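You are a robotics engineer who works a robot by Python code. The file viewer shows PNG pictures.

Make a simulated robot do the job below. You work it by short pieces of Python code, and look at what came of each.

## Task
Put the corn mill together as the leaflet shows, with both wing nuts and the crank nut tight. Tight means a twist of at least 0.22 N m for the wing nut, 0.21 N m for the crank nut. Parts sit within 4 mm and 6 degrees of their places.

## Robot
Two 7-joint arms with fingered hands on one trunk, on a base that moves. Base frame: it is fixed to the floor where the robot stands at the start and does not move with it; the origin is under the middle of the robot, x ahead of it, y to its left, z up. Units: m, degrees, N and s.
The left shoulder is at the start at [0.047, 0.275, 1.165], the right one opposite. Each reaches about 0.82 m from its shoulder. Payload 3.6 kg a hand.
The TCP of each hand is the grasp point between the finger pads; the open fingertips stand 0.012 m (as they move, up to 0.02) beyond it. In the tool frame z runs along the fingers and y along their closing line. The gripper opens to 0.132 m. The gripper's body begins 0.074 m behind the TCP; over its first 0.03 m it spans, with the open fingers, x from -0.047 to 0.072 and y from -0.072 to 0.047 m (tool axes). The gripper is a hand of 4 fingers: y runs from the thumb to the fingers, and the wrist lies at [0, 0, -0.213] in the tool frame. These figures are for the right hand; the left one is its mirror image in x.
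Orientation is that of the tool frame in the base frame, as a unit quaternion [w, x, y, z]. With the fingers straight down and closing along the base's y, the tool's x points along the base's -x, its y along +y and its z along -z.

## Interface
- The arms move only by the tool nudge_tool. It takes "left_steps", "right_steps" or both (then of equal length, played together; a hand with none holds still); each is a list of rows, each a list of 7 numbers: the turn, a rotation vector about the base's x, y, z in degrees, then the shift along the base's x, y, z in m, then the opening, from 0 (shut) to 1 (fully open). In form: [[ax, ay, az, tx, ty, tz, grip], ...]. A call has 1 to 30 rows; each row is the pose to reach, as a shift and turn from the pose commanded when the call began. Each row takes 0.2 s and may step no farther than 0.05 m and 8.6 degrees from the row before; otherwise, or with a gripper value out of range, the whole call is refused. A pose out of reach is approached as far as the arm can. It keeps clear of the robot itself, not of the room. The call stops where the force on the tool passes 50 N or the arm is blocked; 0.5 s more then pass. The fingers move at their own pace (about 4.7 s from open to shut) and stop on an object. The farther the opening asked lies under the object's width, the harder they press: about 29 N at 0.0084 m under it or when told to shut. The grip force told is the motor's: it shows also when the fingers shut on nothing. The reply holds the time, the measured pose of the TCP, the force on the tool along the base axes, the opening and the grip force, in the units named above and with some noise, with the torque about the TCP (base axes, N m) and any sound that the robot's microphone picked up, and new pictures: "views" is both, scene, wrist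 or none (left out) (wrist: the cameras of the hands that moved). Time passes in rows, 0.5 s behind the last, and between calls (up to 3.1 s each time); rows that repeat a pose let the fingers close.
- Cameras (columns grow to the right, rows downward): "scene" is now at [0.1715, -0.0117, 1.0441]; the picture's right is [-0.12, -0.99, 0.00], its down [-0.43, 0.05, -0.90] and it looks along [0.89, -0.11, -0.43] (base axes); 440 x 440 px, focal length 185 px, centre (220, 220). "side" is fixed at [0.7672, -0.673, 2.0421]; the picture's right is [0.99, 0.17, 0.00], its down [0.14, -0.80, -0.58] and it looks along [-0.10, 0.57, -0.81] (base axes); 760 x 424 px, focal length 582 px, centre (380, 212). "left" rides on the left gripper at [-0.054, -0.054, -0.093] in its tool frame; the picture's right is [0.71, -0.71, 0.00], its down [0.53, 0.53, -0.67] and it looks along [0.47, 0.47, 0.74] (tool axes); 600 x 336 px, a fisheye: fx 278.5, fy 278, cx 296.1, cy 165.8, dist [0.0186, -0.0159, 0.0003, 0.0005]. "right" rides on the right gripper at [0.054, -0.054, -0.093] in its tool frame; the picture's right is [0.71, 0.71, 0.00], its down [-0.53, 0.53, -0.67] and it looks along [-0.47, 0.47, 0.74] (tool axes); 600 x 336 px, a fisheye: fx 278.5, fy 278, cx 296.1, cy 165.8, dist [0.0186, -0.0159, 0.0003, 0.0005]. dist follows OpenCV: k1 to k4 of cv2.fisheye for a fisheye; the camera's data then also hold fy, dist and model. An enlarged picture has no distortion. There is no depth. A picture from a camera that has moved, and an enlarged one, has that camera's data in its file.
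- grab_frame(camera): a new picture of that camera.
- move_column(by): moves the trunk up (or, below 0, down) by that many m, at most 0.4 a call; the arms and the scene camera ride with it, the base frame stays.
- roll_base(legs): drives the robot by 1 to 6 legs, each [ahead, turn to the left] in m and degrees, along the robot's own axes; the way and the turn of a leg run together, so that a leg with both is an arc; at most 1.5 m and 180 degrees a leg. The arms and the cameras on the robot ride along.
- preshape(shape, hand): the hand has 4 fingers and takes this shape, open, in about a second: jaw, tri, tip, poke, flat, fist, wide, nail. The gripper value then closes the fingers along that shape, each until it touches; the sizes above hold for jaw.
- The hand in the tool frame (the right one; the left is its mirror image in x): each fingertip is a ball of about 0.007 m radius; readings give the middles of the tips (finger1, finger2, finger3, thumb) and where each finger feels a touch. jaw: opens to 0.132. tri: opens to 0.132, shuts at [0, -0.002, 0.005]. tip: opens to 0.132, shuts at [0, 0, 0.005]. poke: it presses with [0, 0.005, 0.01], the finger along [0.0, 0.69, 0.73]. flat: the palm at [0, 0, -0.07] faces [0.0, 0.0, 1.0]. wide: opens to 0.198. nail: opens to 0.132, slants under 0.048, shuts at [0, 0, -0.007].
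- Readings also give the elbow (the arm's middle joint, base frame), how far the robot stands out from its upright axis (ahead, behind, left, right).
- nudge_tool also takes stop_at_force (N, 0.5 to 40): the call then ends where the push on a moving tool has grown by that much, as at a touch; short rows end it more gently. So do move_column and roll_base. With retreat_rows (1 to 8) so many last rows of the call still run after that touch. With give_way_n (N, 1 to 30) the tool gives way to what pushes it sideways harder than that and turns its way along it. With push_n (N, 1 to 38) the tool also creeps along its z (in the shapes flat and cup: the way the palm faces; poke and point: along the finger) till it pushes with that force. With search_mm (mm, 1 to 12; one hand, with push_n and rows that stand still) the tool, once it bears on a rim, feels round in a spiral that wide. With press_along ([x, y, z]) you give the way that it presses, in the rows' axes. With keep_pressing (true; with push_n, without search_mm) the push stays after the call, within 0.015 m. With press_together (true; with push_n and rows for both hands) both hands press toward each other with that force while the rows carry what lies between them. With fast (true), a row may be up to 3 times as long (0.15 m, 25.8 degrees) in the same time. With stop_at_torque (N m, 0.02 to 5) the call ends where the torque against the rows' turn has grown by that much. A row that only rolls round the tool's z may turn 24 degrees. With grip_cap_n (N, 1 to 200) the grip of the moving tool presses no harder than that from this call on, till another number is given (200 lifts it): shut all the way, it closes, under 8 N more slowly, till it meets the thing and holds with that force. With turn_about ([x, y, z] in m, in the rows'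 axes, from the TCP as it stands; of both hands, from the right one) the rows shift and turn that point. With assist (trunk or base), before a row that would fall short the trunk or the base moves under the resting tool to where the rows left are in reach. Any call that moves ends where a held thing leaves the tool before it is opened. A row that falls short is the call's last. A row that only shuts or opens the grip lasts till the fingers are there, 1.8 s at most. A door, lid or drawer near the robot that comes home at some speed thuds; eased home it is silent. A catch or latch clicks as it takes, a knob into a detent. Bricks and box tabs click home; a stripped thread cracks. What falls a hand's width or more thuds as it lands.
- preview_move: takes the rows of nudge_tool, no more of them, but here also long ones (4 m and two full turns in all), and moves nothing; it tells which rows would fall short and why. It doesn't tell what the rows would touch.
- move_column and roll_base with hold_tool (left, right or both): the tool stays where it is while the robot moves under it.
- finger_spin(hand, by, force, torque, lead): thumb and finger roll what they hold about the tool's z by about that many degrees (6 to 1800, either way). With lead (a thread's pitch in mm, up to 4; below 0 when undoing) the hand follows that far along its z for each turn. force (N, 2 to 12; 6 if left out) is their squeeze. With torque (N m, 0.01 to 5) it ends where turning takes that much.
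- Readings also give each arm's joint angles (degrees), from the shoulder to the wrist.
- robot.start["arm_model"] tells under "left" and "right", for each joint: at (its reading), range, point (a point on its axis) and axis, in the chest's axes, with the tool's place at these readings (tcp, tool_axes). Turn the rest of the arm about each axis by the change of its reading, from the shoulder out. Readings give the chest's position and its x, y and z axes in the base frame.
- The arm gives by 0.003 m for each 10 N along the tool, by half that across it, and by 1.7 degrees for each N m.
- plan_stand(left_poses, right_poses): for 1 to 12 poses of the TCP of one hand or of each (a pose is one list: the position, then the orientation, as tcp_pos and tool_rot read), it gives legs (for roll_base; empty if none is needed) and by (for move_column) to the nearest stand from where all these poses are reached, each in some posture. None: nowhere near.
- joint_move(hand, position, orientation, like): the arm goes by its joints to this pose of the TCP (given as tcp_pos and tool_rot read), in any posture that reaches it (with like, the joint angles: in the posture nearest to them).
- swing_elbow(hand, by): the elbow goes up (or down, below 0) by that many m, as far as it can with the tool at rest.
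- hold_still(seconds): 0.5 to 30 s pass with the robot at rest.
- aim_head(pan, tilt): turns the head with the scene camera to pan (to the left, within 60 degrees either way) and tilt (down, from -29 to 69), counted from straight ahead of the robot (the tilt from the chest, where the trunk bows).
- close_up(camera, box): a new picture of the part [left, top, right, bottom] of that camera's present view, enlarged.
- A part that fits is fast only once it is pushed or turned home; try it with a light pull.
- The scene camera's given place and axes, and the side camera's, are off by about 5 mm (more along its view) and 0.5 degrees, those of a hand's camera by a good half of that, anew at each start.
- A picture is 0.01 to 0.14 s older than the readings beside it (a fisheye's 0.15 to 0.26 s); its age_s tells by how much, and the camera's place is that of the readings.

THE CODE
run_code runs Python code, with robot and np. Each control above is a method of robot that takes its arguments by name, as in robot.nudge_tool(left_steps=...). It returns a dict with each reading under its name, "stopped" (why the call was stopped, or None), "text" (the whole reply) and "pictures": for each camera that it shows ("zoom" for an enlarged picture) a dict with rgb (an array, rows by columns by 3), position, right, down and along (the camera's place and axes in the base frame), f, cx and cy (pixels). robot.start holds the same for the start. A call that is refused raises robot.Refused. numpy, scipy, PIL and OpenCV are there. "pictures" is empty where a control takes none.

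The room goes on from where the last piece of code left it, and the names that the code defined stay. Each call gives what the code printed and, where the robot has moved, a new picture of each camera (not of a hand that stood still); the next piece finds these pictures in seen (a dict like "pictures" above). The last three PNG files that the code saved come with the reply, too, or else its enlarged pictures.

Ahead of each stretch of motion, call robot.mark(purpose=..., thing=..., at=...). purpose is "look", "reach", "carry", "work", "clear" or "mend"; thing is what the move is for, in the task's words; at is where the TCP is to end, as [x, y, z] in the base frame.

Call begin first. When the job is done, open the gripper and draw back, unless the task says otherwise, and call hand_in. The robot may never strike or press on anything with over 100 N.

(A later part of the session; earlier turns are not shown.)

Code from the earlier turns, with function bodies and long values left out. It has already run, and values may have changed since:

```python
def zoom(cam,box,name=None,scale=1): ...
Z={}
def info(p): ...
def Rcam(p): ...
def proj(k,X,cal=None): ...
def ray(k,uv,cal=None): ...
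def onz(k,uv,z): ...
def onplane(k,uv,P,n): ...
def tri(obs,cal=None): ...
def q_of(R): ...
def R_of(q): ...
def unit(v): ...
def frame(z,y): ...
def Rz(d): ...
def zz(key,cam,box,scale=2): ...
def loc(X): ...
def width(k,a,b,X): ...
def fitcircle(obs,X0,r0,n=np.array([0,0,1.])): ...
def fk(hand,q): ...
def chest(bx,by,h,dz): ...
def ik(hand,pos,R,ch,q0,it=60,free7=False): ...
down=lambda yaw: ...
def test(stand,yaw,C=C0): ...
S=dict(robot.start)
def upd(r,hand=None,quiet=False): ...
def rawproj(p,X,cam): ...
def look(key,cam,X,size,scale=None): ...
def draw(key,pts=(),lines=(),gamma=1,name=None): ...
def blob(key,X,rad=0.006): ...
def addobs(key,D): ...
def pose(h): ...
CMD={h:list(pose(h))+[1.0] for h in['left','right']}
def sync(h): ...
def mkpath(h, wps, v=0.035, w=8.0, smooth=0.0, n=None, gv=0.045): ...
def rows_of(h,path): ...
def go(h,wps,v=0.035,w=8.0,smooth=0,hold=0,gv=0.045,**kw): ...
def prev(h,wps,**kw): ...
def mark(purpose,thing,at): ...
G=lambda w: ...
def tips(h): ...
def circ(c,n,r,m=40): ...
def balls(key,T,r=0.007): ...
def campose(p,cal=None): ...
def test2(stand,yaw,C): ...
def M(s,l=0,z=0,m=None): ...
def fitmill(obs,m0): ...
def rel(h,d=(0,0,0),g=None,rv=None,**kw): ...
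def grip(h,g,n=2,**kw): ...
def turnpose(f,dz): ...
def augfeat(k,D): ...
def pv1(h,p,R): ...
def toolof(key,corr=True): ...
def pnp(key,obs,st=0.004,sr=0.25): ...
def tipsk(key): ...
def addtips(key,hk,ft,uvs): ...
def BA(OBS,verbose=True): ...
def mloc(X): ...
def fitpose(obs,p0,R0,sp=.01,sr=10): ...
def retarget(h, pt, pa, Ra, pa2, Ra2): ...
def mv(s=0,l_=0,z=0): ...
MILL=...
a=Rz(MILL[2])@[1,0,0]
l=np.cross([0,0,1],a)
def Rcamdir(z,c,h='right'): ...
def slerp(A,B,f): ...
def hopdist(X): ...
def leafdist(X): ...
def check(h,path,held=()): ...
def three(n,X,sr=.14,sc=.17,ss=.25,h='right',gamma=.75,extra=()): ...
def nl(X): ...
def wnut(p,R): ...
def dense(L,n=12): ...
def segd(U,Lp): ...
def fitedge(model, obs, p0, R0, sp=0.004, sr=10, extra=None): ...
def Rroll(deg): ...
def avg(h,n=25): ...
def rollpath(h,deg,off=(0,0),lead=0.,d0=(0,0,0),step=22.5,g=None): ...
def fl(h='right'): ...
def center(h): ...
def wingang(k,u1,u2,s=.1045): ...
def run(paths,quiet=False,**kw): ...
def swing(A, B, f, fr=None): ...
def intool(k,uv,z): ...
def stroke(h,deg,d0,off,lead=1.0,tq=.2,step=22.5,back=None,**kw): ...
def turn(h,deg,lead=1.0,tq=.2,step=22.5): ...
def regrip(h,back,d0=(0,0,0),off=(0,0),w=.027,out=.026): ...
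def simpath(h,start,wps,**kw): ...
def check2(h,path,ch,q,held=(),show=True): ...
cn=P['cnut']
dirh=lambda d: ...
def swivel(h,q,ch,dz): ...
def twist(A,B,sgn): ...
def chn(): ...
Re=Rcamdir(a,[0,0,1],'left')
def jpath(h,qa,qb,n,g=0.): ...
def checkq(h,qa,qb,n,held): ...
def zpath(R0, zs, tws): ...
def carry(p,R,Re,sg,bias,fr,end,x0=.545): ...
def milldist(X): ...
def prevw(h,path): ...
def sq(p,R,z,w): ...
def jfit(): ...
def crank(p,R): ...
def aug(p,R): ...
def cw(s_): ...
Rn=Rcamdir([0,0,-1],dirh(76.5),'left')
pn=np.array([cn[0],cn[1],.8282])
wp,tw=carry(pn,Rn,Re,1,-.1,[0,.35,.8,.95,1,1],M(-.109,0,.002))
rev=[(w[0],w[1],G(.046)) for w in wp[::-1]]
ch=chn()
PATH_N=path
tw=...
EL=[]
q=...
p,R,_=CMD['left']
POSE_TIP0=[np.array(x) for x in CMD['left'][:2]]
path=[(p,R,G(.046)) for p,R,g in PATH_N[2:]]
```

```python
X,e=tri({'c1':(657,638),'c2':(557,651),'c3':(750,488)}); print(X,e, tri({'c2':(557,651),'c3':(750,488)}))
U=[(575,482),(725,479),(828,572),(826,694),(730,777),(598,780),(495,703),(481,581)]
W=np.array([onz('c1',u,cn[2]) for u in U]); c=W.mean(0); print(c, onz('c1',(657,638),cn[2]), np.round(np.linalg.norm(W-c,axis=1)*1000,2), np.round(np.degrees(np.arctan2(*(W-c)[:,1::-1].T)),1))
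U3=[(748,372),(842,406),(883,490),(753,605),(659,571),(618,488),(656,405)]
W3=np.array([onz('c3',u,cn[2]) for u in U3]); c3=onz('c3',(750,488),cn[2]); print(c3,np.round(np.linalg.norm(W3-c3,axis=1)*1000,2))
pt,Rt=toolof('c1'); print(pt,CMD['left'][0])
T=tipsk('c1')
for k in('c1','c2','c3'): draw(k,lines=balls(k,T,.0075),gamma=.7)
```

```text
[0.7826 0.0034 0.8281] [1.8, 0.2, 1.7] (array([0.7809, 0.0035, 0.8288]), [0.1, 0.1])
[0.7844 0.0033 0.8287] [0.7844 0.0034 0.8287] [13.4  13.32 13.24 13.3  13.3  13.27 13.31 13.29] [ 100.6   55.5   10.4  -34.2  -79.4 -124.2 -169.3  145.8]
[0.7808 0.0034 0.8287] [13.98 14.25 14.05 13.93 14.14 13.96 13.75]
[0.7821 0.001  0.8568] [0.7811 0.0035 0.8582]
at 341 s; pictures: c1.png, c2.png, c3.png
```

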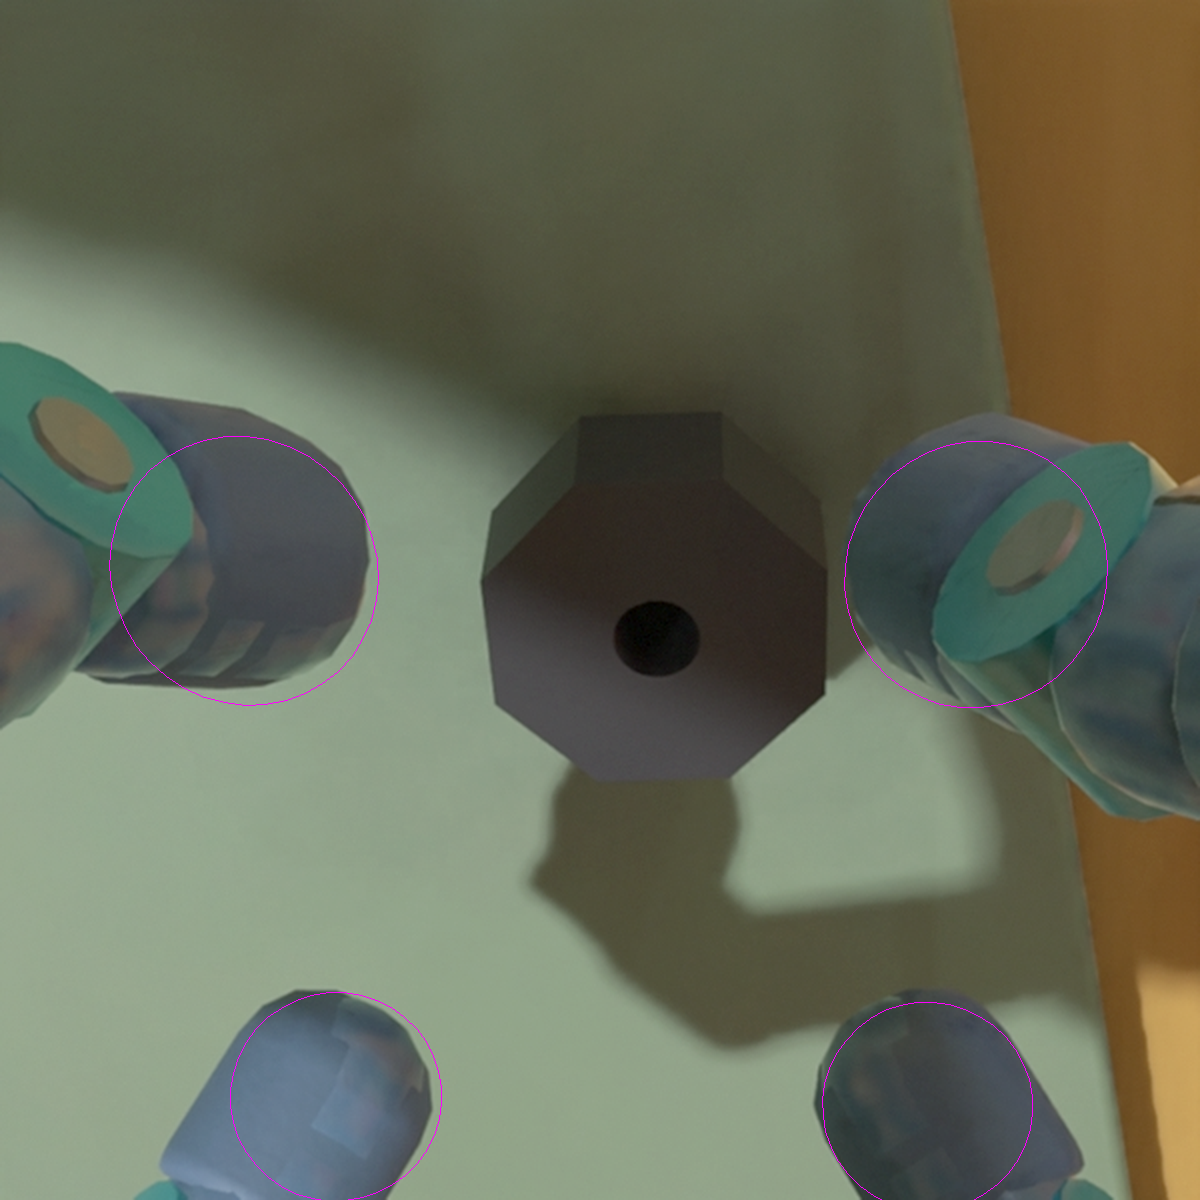

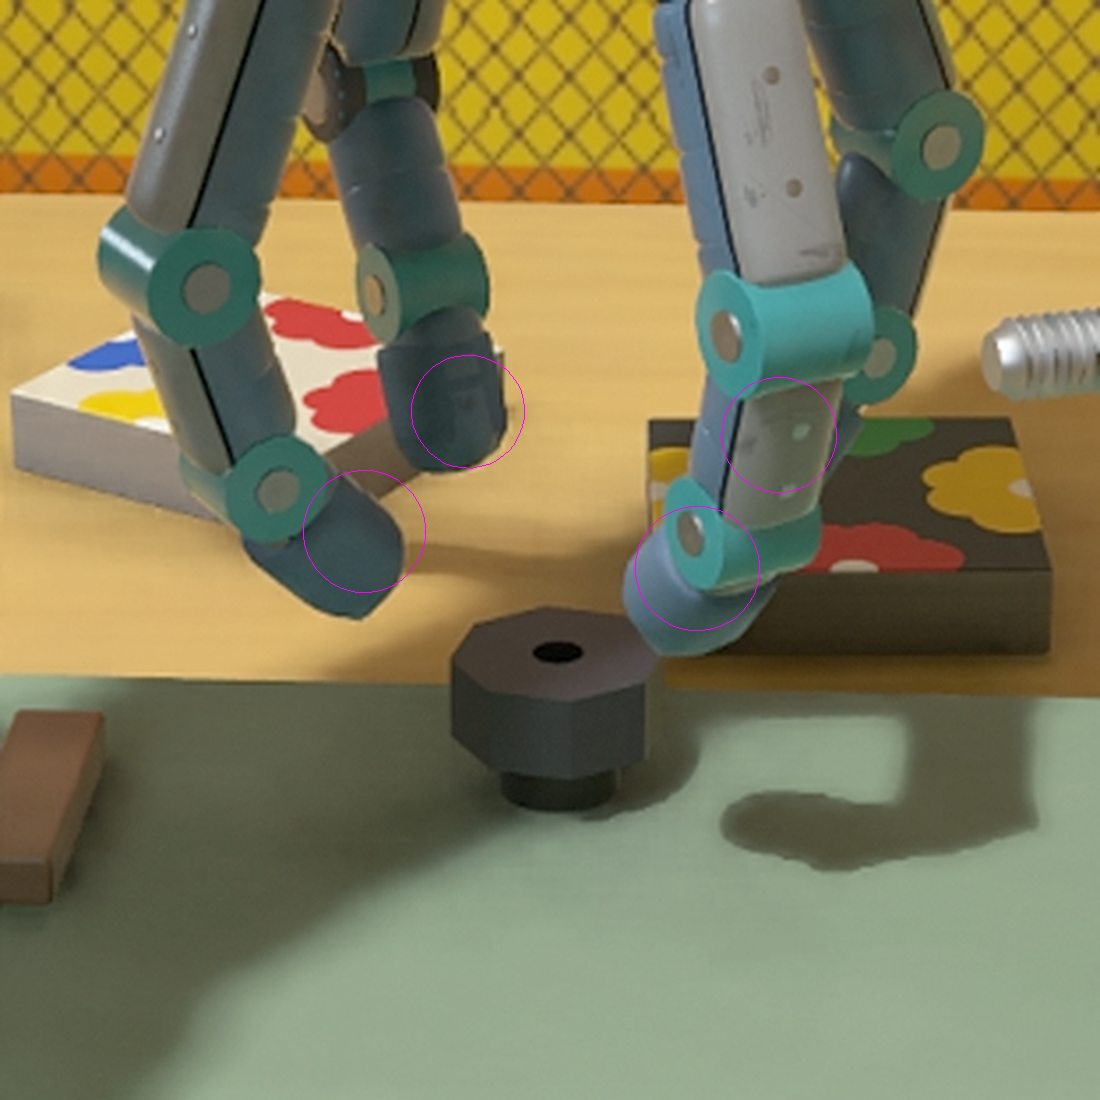

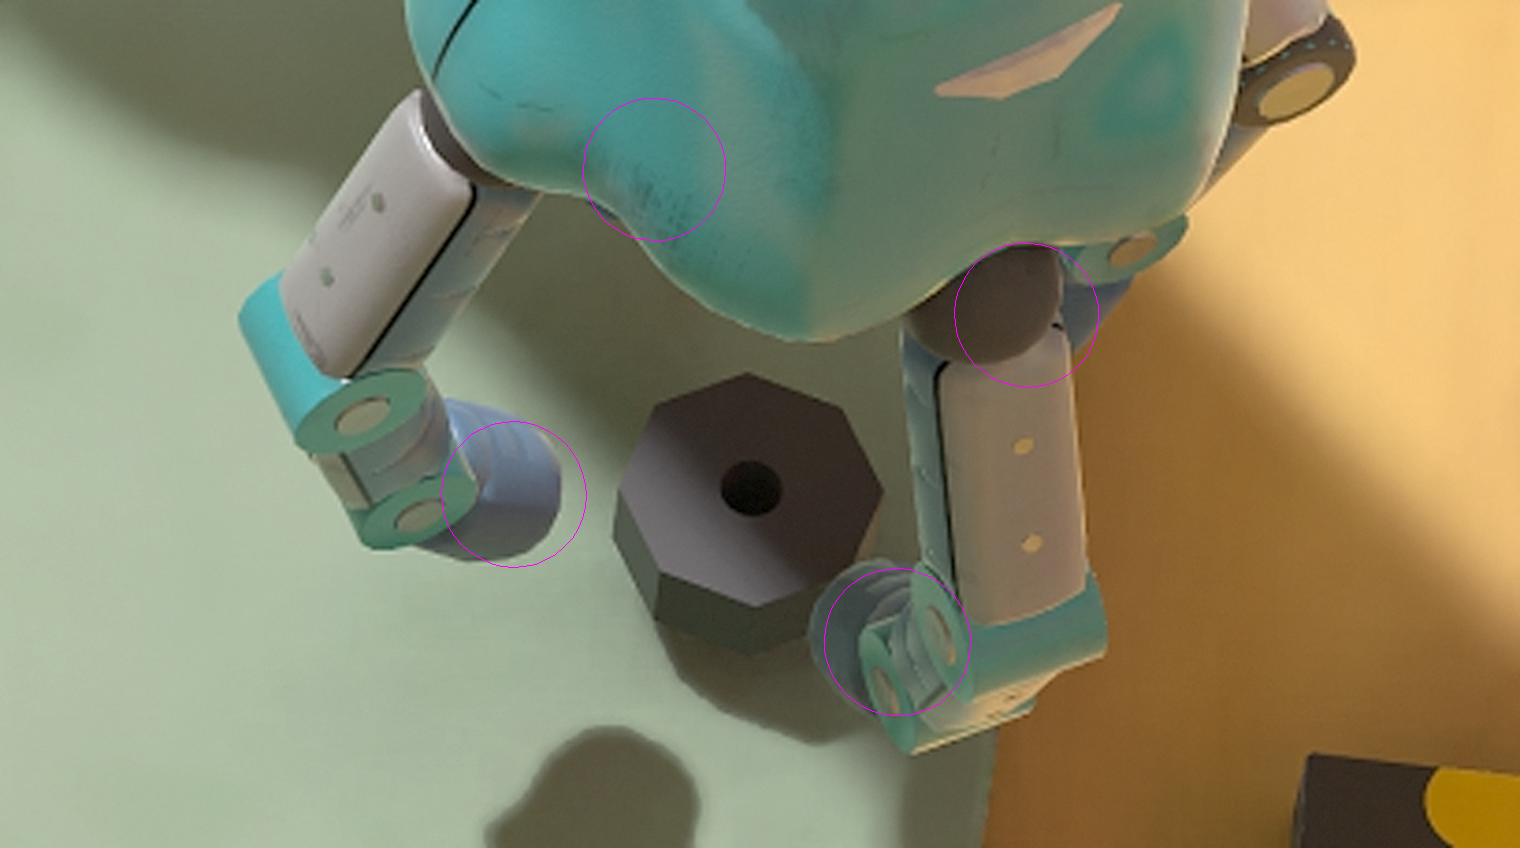

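```python
p,R,_=CMD['left']; tgt=p+[.0026,.0019,-.0285]
mark('reach','crank nut',tgt)
r=go('left',[(tgt,Rz(1.5)@R,G(.038))],v=.011); 
r=grip('left',0,2); print(r['stopped'])
k=look('c1','left',cn,.07)
k=look('c2','scene',cn+[0,0,.005],.1)
```

```text
left joints allow a turn about the tool's z of: [240.0, -100.0]
left pos [0.7841, 0.0044, 0.8301] rot [0.002, 0.877, -0.481, -0.003] F [-0.2, 0.2, 0.3] T [0.0, 0.02, 0.02] w 0.0354 gf 0.1 q [79.2, 10.4, -58.4, 25.3, -109.6, 83.9, 71.6] elbow [0.5444, 0.1627, 1.0859] {"left joints allow a turn about the tool's z of": [240.0, -100.0]}
left joints allow a turn about the tool's z of: [240.0, -100.0]
left pos [0.7814, 0.0027, 0.8296] rot [0.002, 0.879, -0.477, -0.002] F [0.2, -0.2, 0.1] T [-0.03, 0.0, 0.0] w 0.0205 gf 28.8 q [79.2, 10.2, -58.4, 25.0, -109.6, 83.8, 72.0] elbow [0.5445, 0.1634, 1.0882] {'left_mean force': [0.13, -0.02, 0.28], 'left_touch': [[-0.013, 0.0003, 0.0054], [-0.0002, 0.0137, 0.0054], [0.0129, -0.0001, 0.0055], [0.0002, -0.0123, 0.004]], "left joints allow a turn about the tool's z of": [240.0, -100.0]}
tips [[-0.0166, 0.0002, 0.005], [0.0002, 0.0169, 0.0054], [0.016, 0.0004, 0.0049], [-0.0001, -0.0146, 0.0041]]
None
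at 343 s; pictures: scene, left, side, c1.png, c2.png
```

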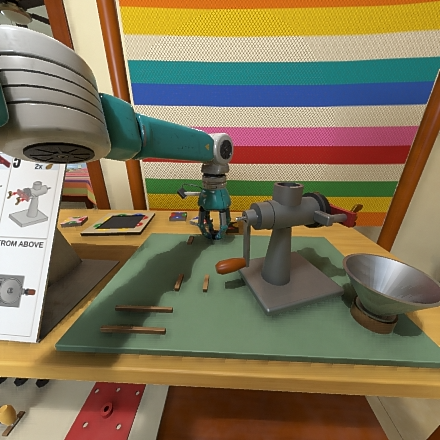

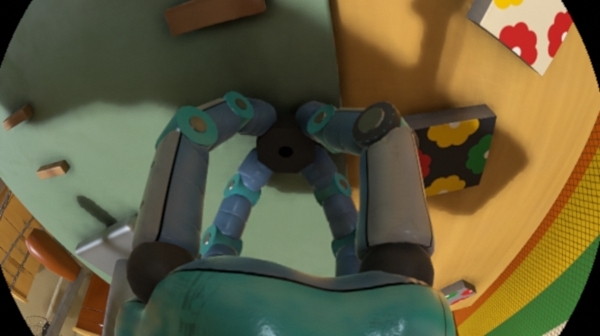

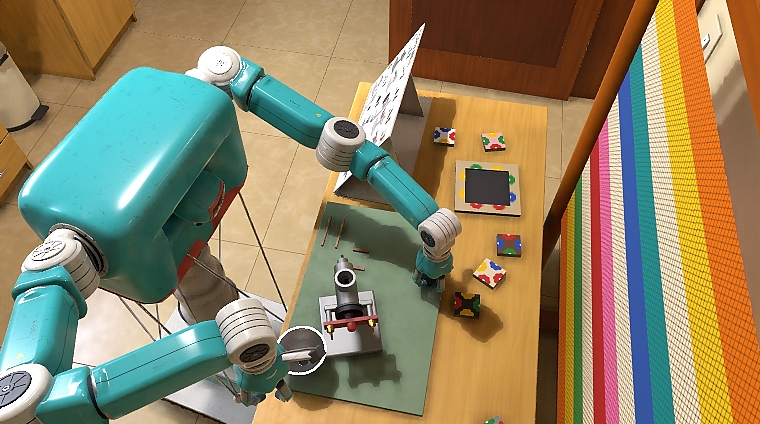

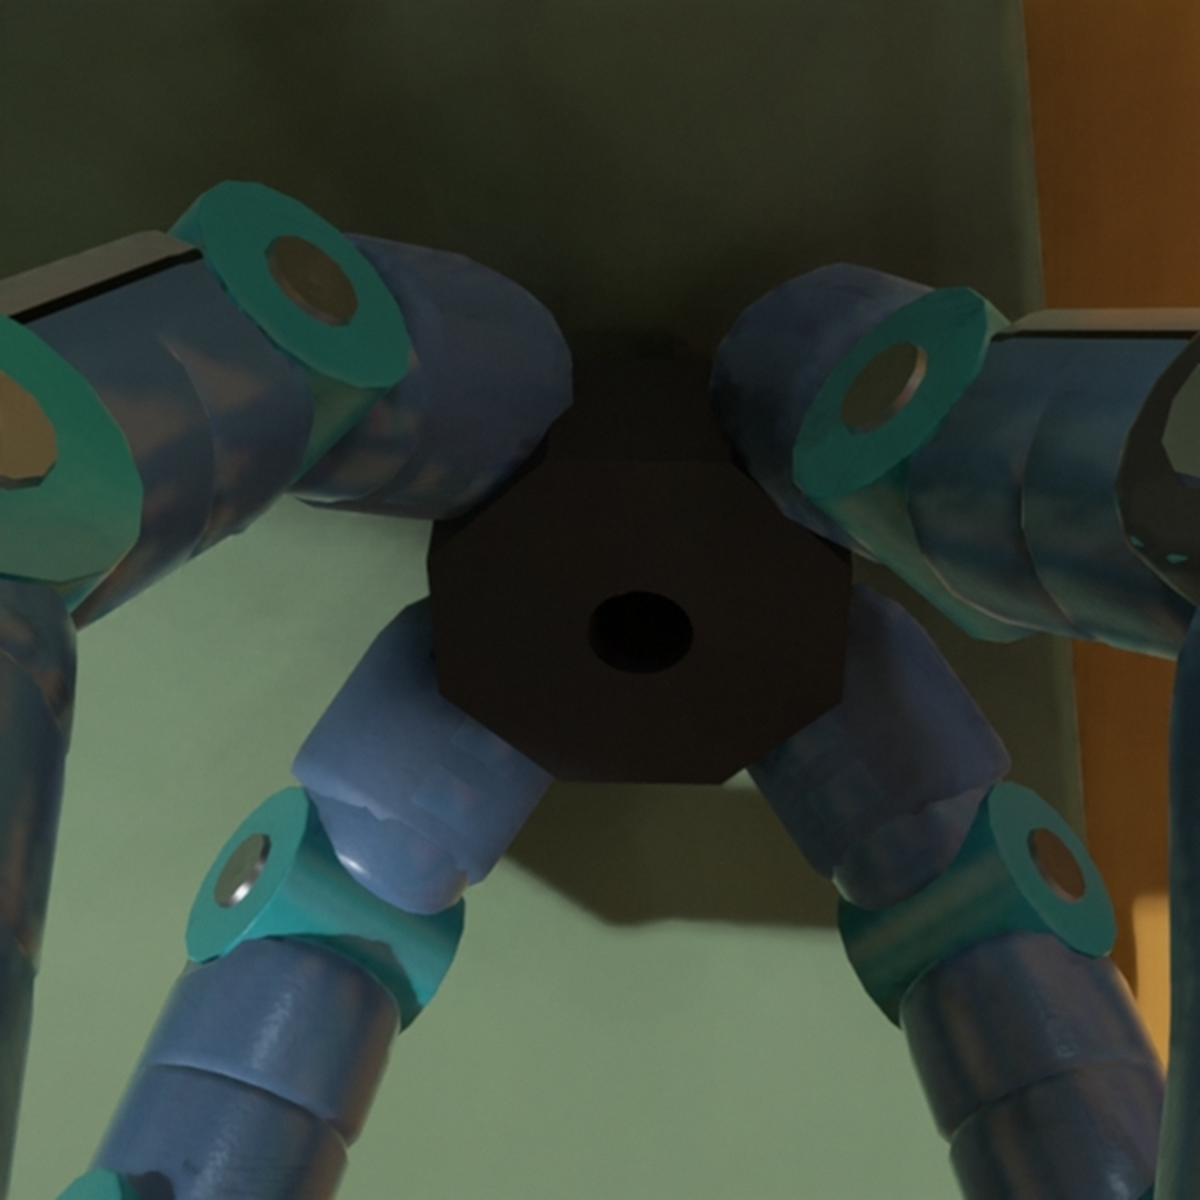

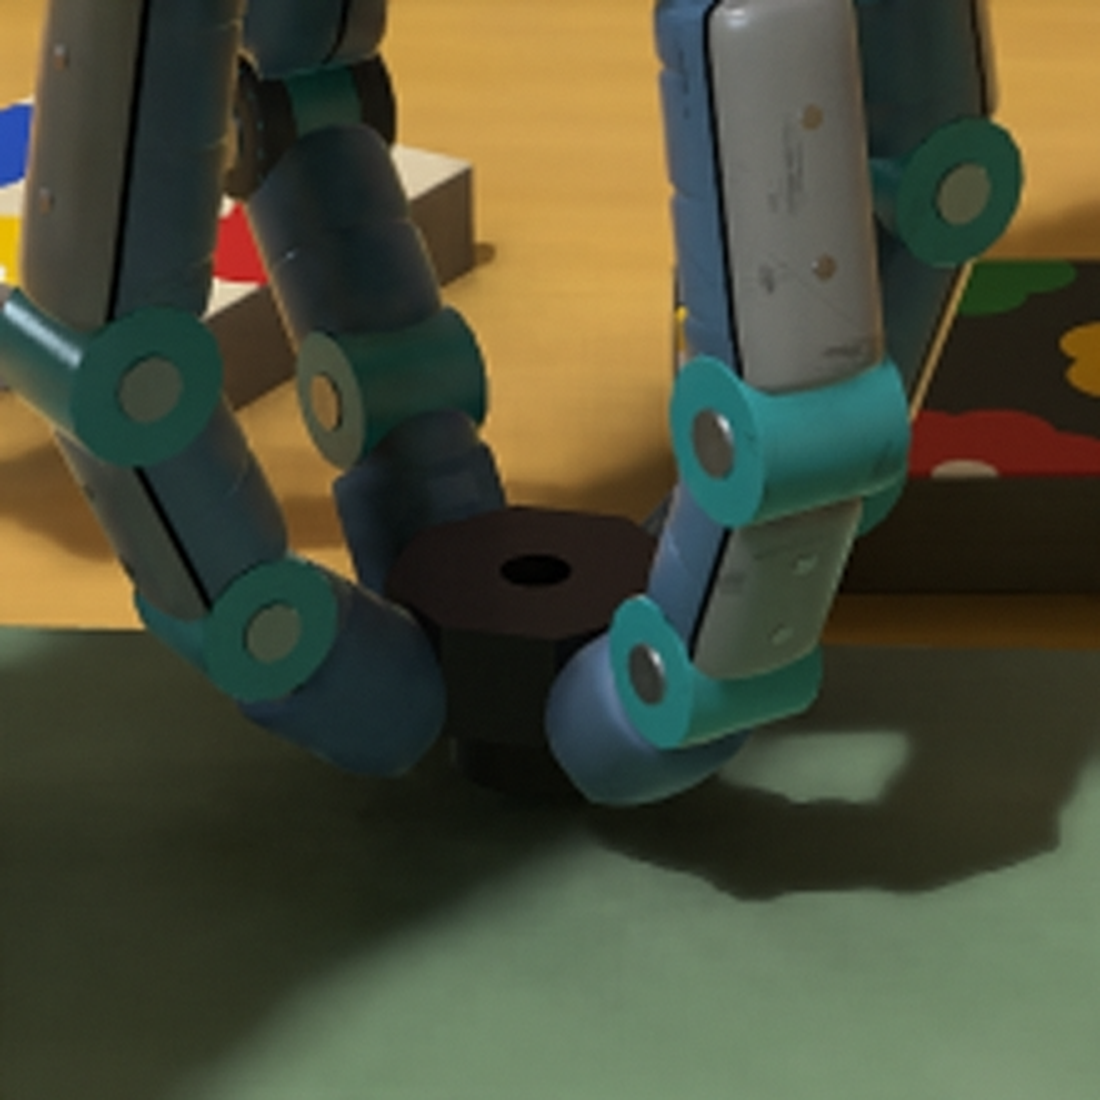

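```python
Z['nut0']=Z['c1']
Xt,e=tri({'tip0':(588,816),'tip0s':(441,413)}); print(mloc(Xt),e)
Xh,e=tri({'tip0':(596,716),'tip0s':(517,410)}); print(mloc(Xh),e)
pt,Rt=toolof('tip0'); print('tcp by picture',mloc(pt),'cmd',mloc(POSE_TIP0[0]),'z',np.round(Rz(-MILL[2])@Rt[:,2],3),np.round(Rz(-MILL[2])@POSE_TIP0[1][:,2],3))
print('scene tip on l=0.7',mloc(onplane('tip0s',(441,413),M(0,.0007,0),l)), 'hub face',mloc(onplane('tip0s',(517,410),M(0,.0007,0),l)))
print(mloc(onplane('tip0',(588,816),Xt,a)))
U=[(545,461),(734,461),(853,565),(843,699),(722,783),(556,781),(438,694),(427,562)]
for z in(-.001,0,.001):
    W=np.array([intool('nut0',u,z) for u in U]); c=W.mean(0); print(c,np.round(np.linalg.norm(W-c,axis=1),2),intool('nut0',(640,632),z))
```

```text
[-81.8   1.5  -0.6] [0.2, 0.2]
[-67.6   1.   -1.3] [0.3, 0.3]
tcp by picture [-104.1   -0.4    2.9] cmd [-104.8   -0.3    2.4] z [ 0.999 -0.014 -0.041] [ 0.999 -0.012 -0.031]
scene tip on l=0.7 [-82.3   0.7  -0.4] hub face [-67.9   0.7  -1.5]
[-81.8   1.5  -0.4]
[-0.14    1.3888 -1.    ] [13.71 13.9  13.87 13.9  13.85 13.93 13.83 13.72] [-0.16  1.36 -1.  ]
[0.4125 2.     0.    ] [13.85 14.04 14.02 14.05 14.   14.07 13.97 13.86] [0.39 1.98 0.  ]
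[0.9663 2.6125 1.    ] [13.99 14.2  14.17 14.2  14.15 14.22 14.12 14.01] [0.95 2.59 1.  ]
at 343 s; pictures: none, as the robot has not moved
```

```python
p,R,_=CMD['left']
end=M(-.109,.0004,-.0003)
wp,tw=carry(p,R,Re,1,-.1,[0,.35,.8,.95,1,1],end); wp[1]=(np.array([.74,.0,.94]),wp[1][1],None)
path=mkpath('left',wp,v=.035,w=8,smooth=2)
check2('left',path,chn(),np.array(S['left_joint angles']),held=[((0,0,.01),.014)])
print([mloc(p_+R_[:,2]*.018).tolist() for p_,R_,_ in path[-8:]])
if prevw('left',path):
    mark('carry','crank nut',M(-.088,0,0))
    r=run({'left':path})
```

```text
28 rows err 0.0001 {('held', 'mill'): (0.001, 26), ('held', 'mat'): (0.021, 0), ('hand', 'mill'): (0.02, 26), ('hand', 'mat'): (0.04, 0), ('wrist', 'leaf'): (0.013, 27), ('arm', 'leaf'): (0.023, 10)} 
   q end [  22.   49.  -47.  124. -139.    5.  -38.] min [  22.   13.  -58.   32. -139.    5.  -38.] max [  81.   53.  -45.  133. -101.   97.   75.] elbow [0.4  0.46 0.95]
[[-114.3, -17.4, -17.1], [-108.2, -21.8, -14.2], [-102.8, -21.0, -9.9], [-98.2, -17.6, -4.7], [-94.2, -13.5, 0.4], [-91.4, -9.3, 3.4], [-90.4, -4.6, 3.0], [-91.0, 0.4, -0.3]]
    every row is in reach
left joints allow a turn about the tool's z of: [160.0, -270.0]
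left pos [0.573, -0.0109, 0.9502] rot [0.369, 0.164, 0.689, -0.601] F [0.6, 0.7, -0.1] T [0.01, -0.01, 0.01] w 0.0205 gf 29.1 q [21.2, 48.4, -45.4, 124.3, -136.1, 6.5, -41.5] elbow [0.3975, 0.46, 0.9429] {'left_touch': [[-0.0128, 0.0001, 0.0049], [-0.0003, 0.0138, 0.0055], [0.0124, -0.0002, 0.0052], [0.0004, -0.0117, 0.0047]], "left joints allow a turn about the tool's z of": [160.0, -270.0]}
at 349 s; pictures: scene, left, side
```

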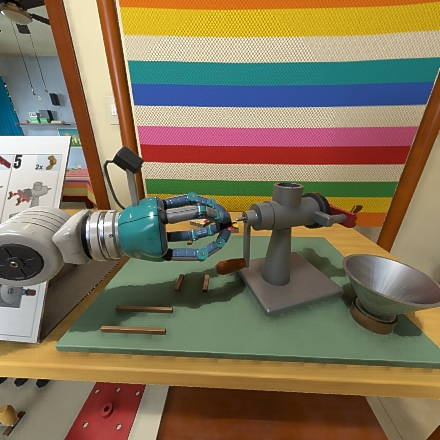

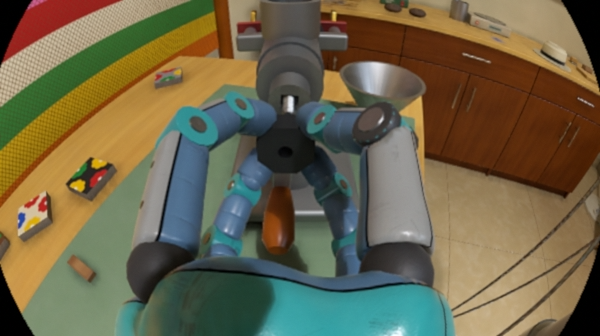

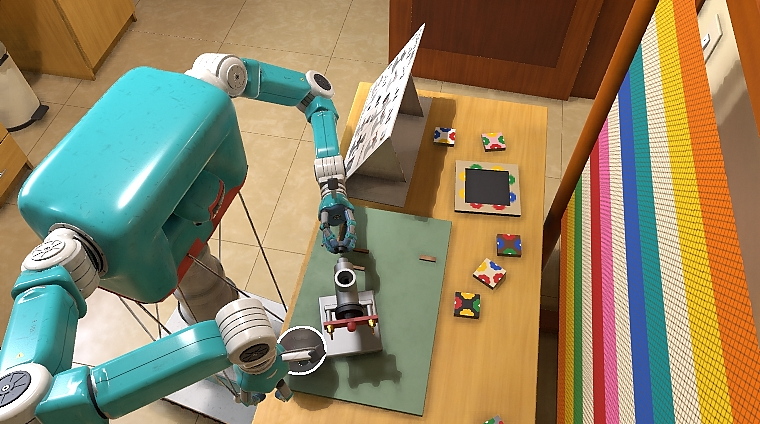

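```python
k=look('c2','scene',M(-.088,0,0),.1)
k=look('c3','side',M(-.085,0,0),.14)
k=look('c1','left',M(-.085,0,0),.075)
```

```text
at 349 s; pictures: c2.png, c3.png, c1.png
```

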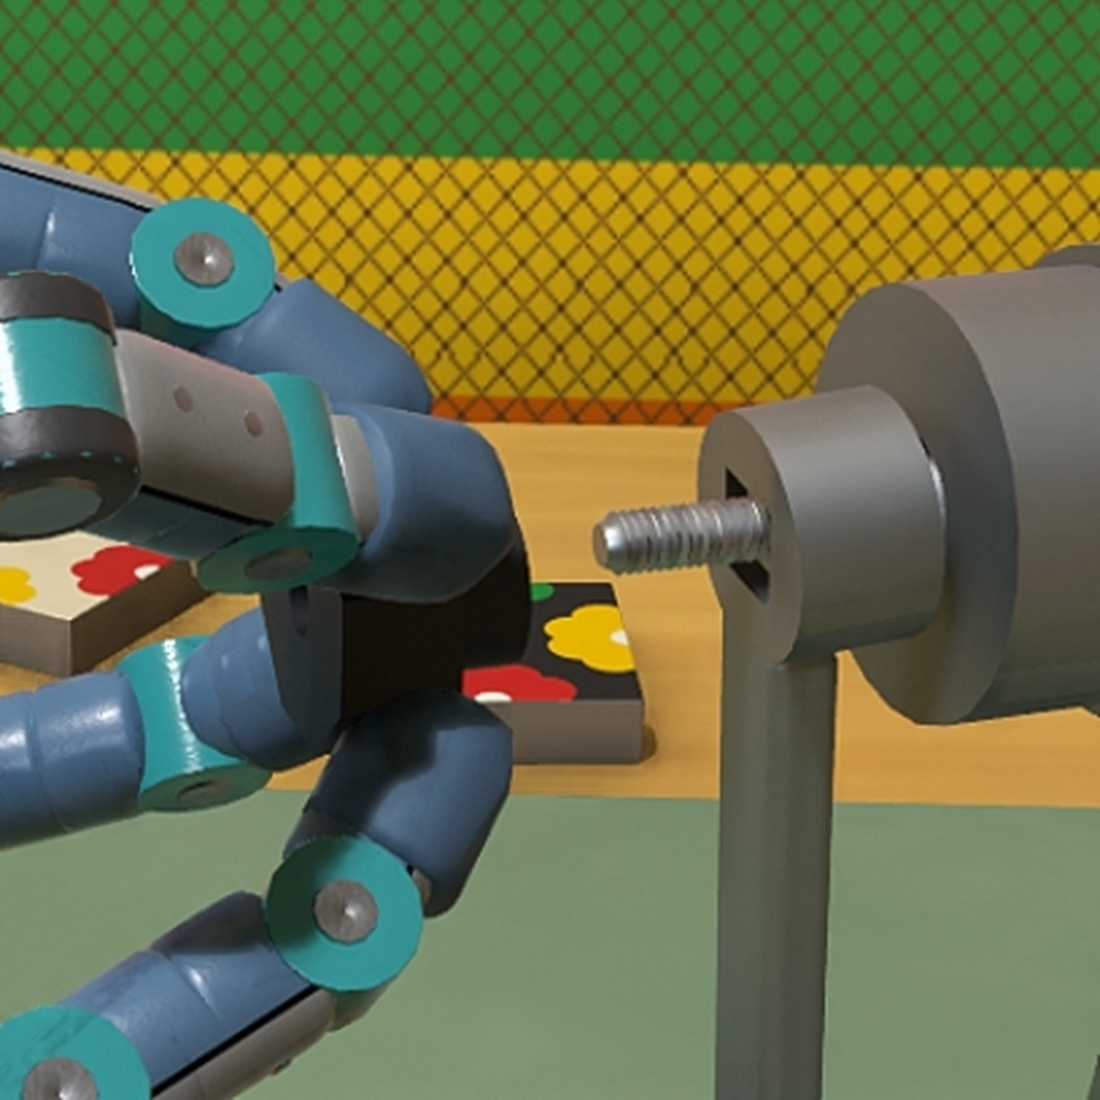

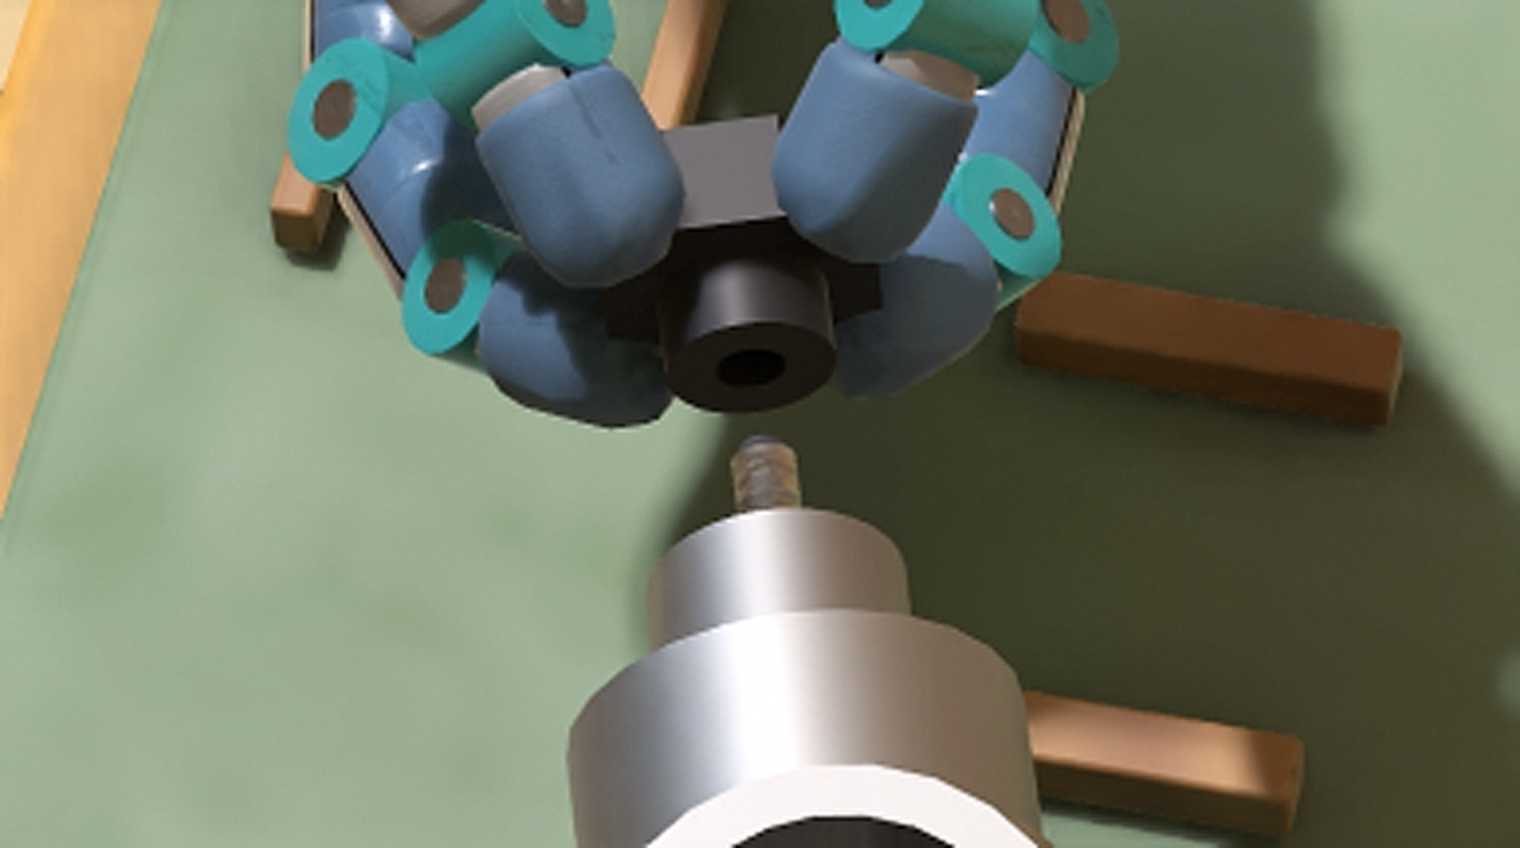

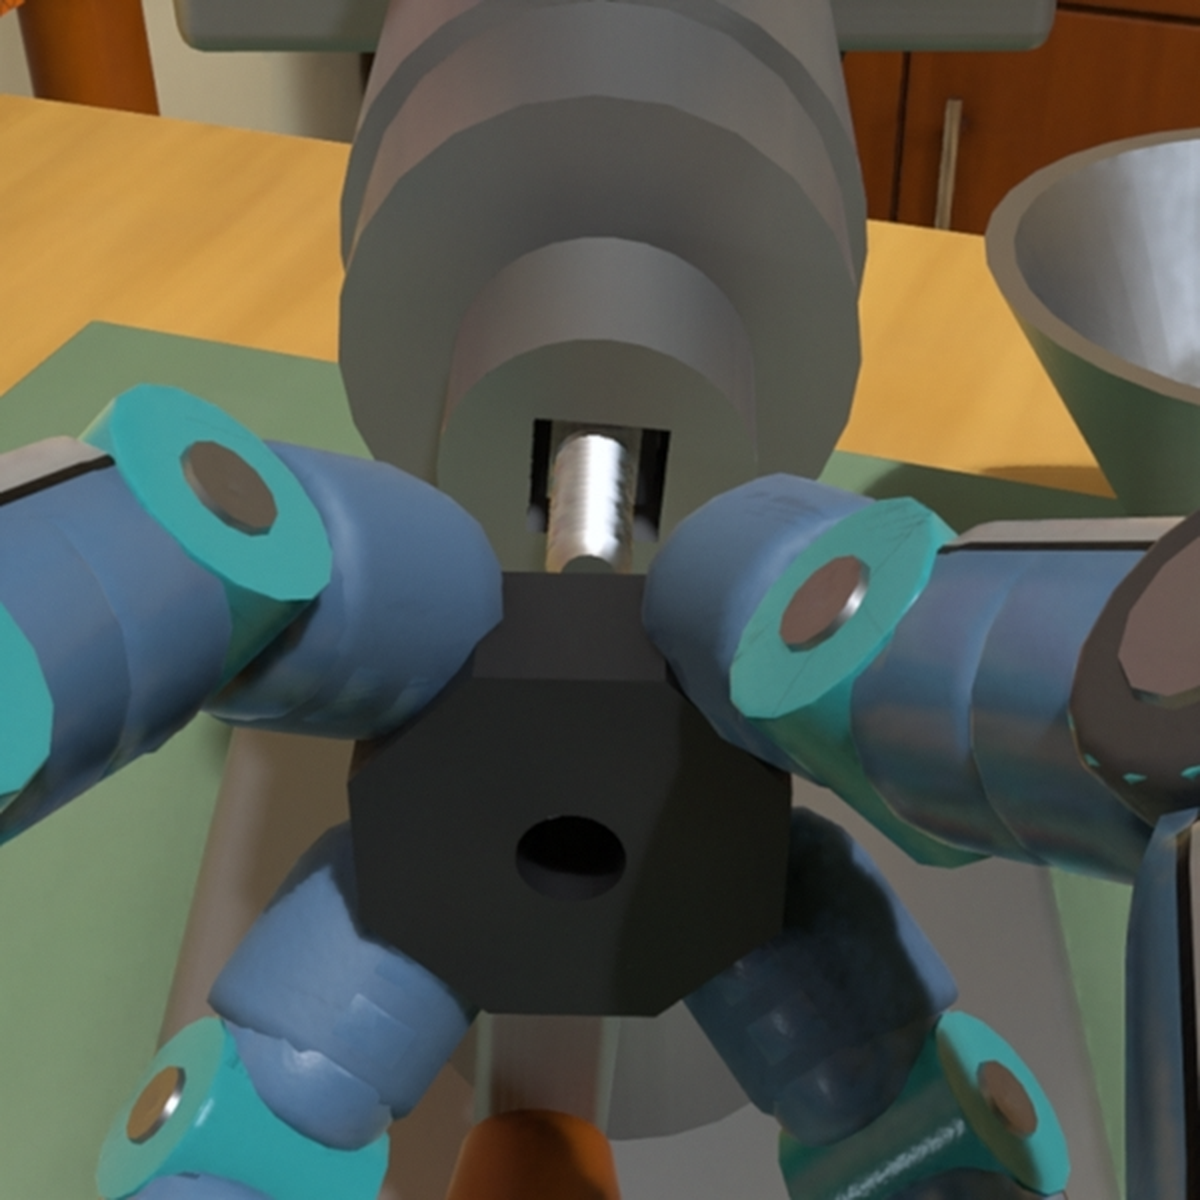

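```python
Xt,e=tri({'c2':(603,543),'c3':(763,445),'c1':(588,580)}); print('tip',mloc(Xt),e, mloc(tri({'c2':(603,543),'c3':(763,445)})[0]),mloc(tri({'c2':(603,543),'c1':(588,580)})[0]))
Xb,e=tri({'c2':(301,606),'c1':(571,857)}); print('back hole',mloc(Xb),e)
pt,Rt=toolof('c1'); print('tcp',mloc(pt),np.round(Rz(-MILL[2])@Rt[:,2],3))
def octa(p,R,z,r=.014): return [p+R@[r*np.cos(t),r*np.sin(t),z] for t in np.radians(22.5+45*np.arange(9))]
def nutm(p,R): return [octa(p,R,0),octa(p,R,.01),circ(p,R[:,2],.0033),circ(p+R[:,2]*.018,R[:,2],.008),circ(p+R[:,2]*.018,R[:,2],.0033)]
Xt=tri({'c2':(603,543),'c1':(588,580)})[0]
for k in('c1','c2','c3'): draw(k,lines=nutm(Xb,Rt)+[[Xt-a*.04,Xt+a*.04],circ(Xt+a*.001,a,.003),circ(Xt+a*.014,a,.003)],gamma=.6)
```

```text
tip [-81.7   0.9   0.7] [1.4, 0.2, 1.5] [-82.4   0.7  -0.5] [-81.5   1.2   0.5]
back hole [-109.6    1.5   -1.8] [2.3, 2.3]
tcp [-106.9    0.8    0.8] [ 1.     0.003 -0.003]
at 349 s; pictures: c1.png, c2.png, c3.png
```

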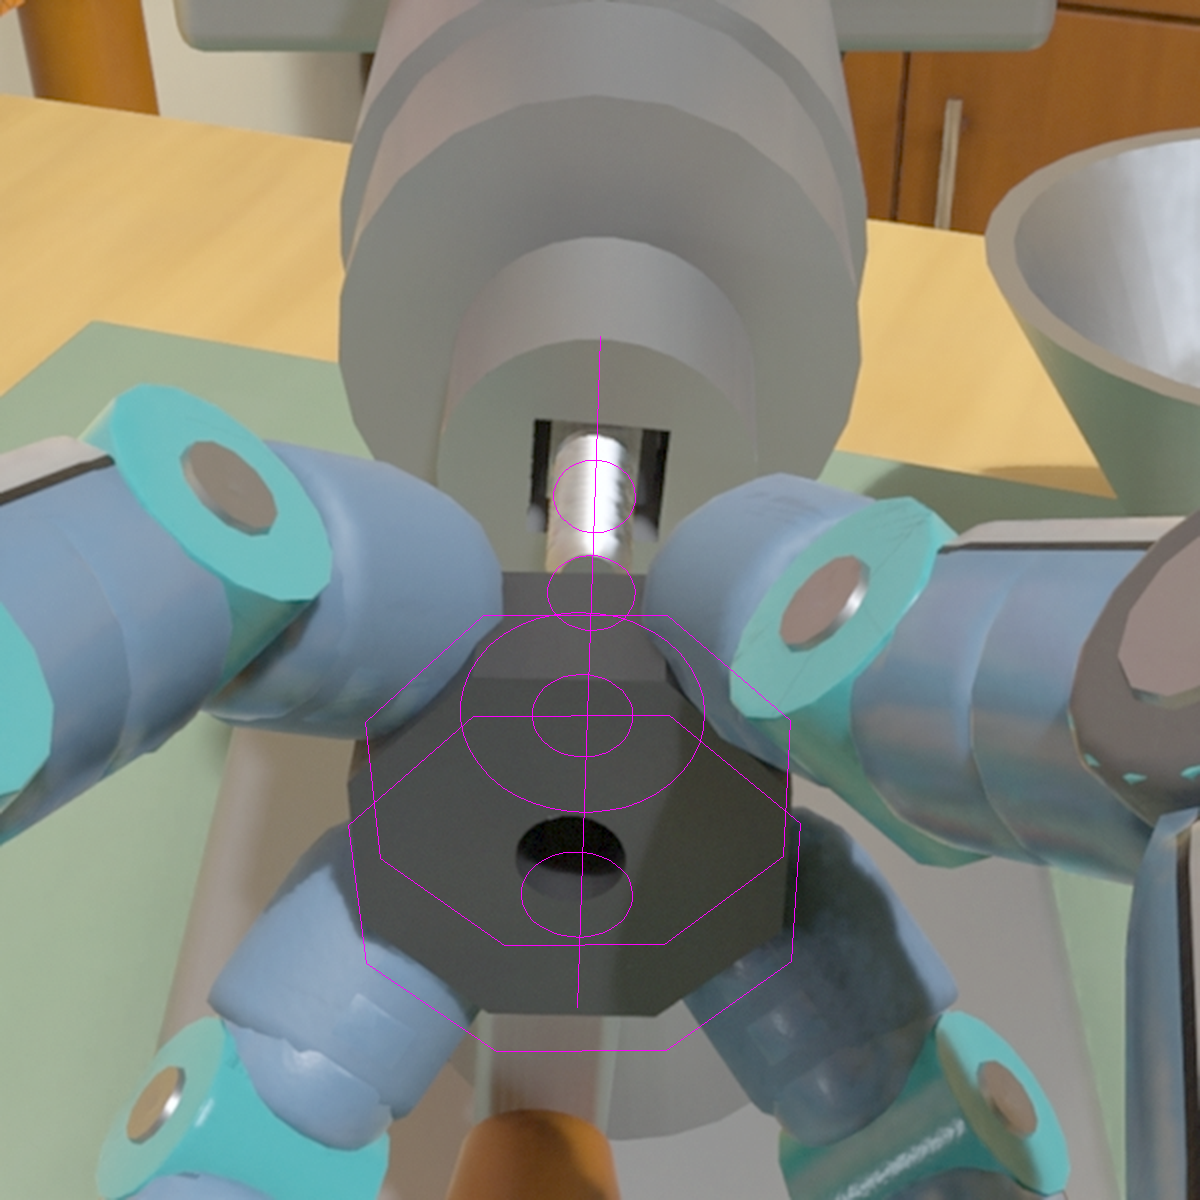

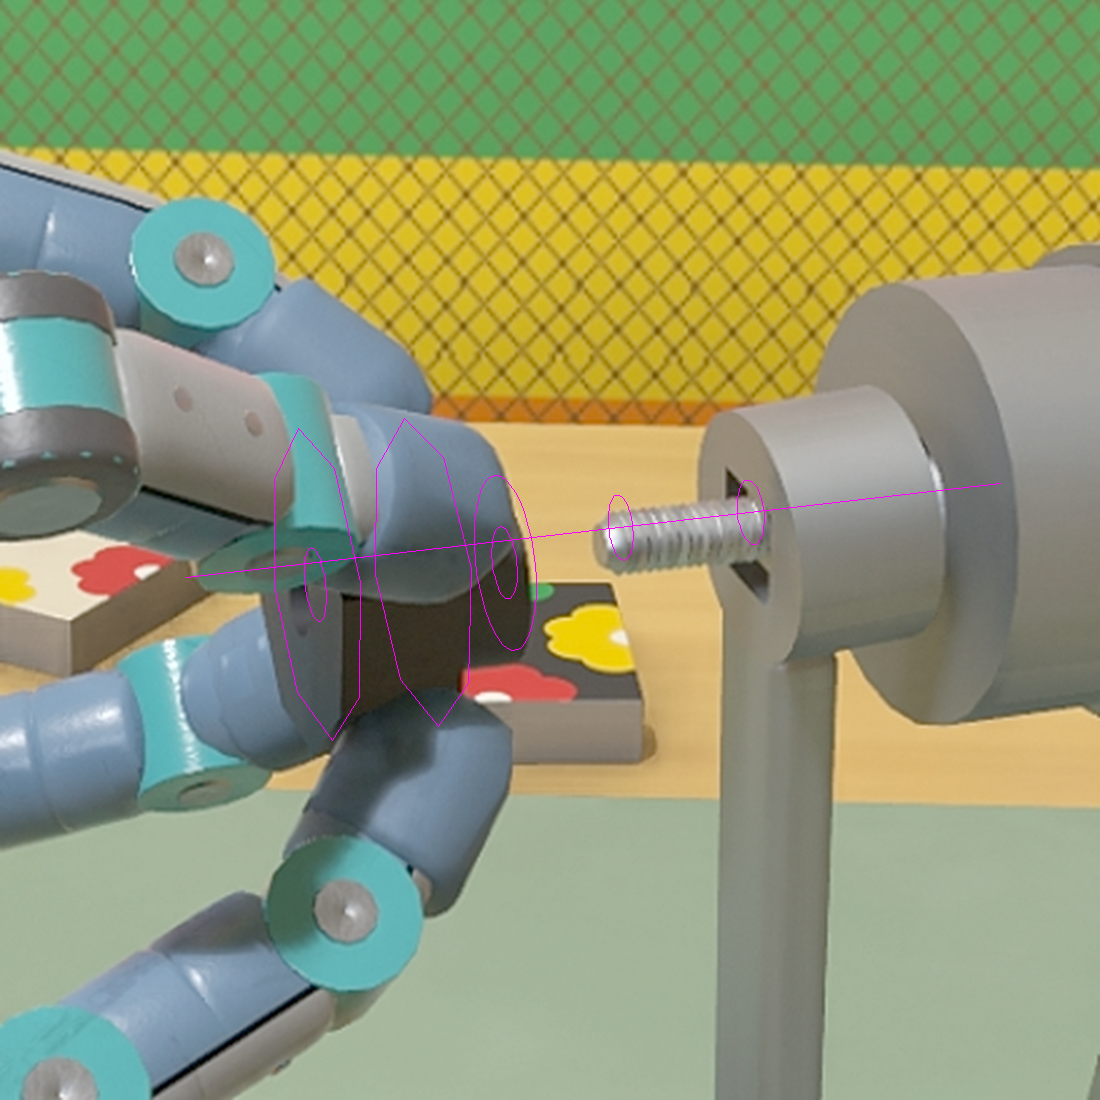

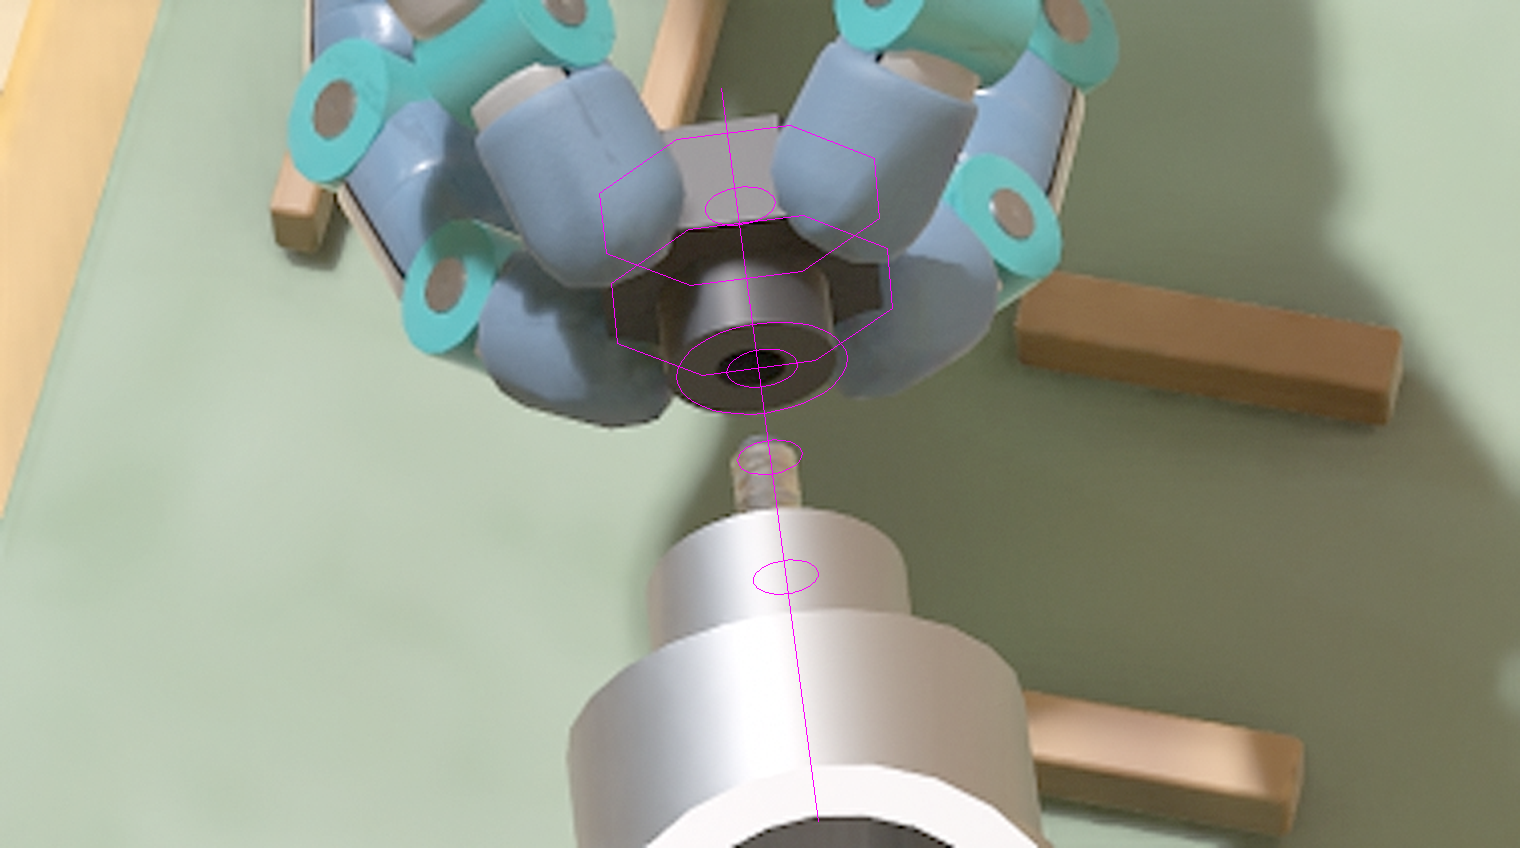

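```python
Xt=tri({'c2':(603,543),'c3':(763,445)})[0]
for L in(.018,.019):
    pb,Rb=fitpose([('c2',(0,0,0),(301,606)),('c3',(0,0,L),(751,367))],Xb,Rt,sr=.3); print(L,mloc(pb))
def nutm(p,R): return [octa(p,R,0),octa(p,R,.011),circ(p,R[:,2],.0033),circ(p+R[:,2]*.019,R[:,2],.008),circ(p+R[:,2]*.019,R[:,2],.0033)]
pnp('c1',[(Xt,(588,580)),(pb,(571,857))])
for k in('c1','c2','c3'): draw(k,lines=nutm(pb,Rt)+[[Xt-a*.04,Xt+a*.04],circ(Xt+a*.001,a,.003),circ(Xt+a*.014,a,.003)],gamma=.6)
```

```text
fit res [ 0.1  0.1  0.  -0.2]
0.018 [-111.     0.6   -3.4]
fit res [-0.2 -0.1 -0.1  0.2]
0.019 [-111.4    0.4   -3. ]
pnp c1 [-3.3  5.8  0.2] [-0.03  0.    0.06] res [-0.3 -0.4  0.3  0.4]
at 349 s; pictures: c1.png, c2.png, c3.png
```

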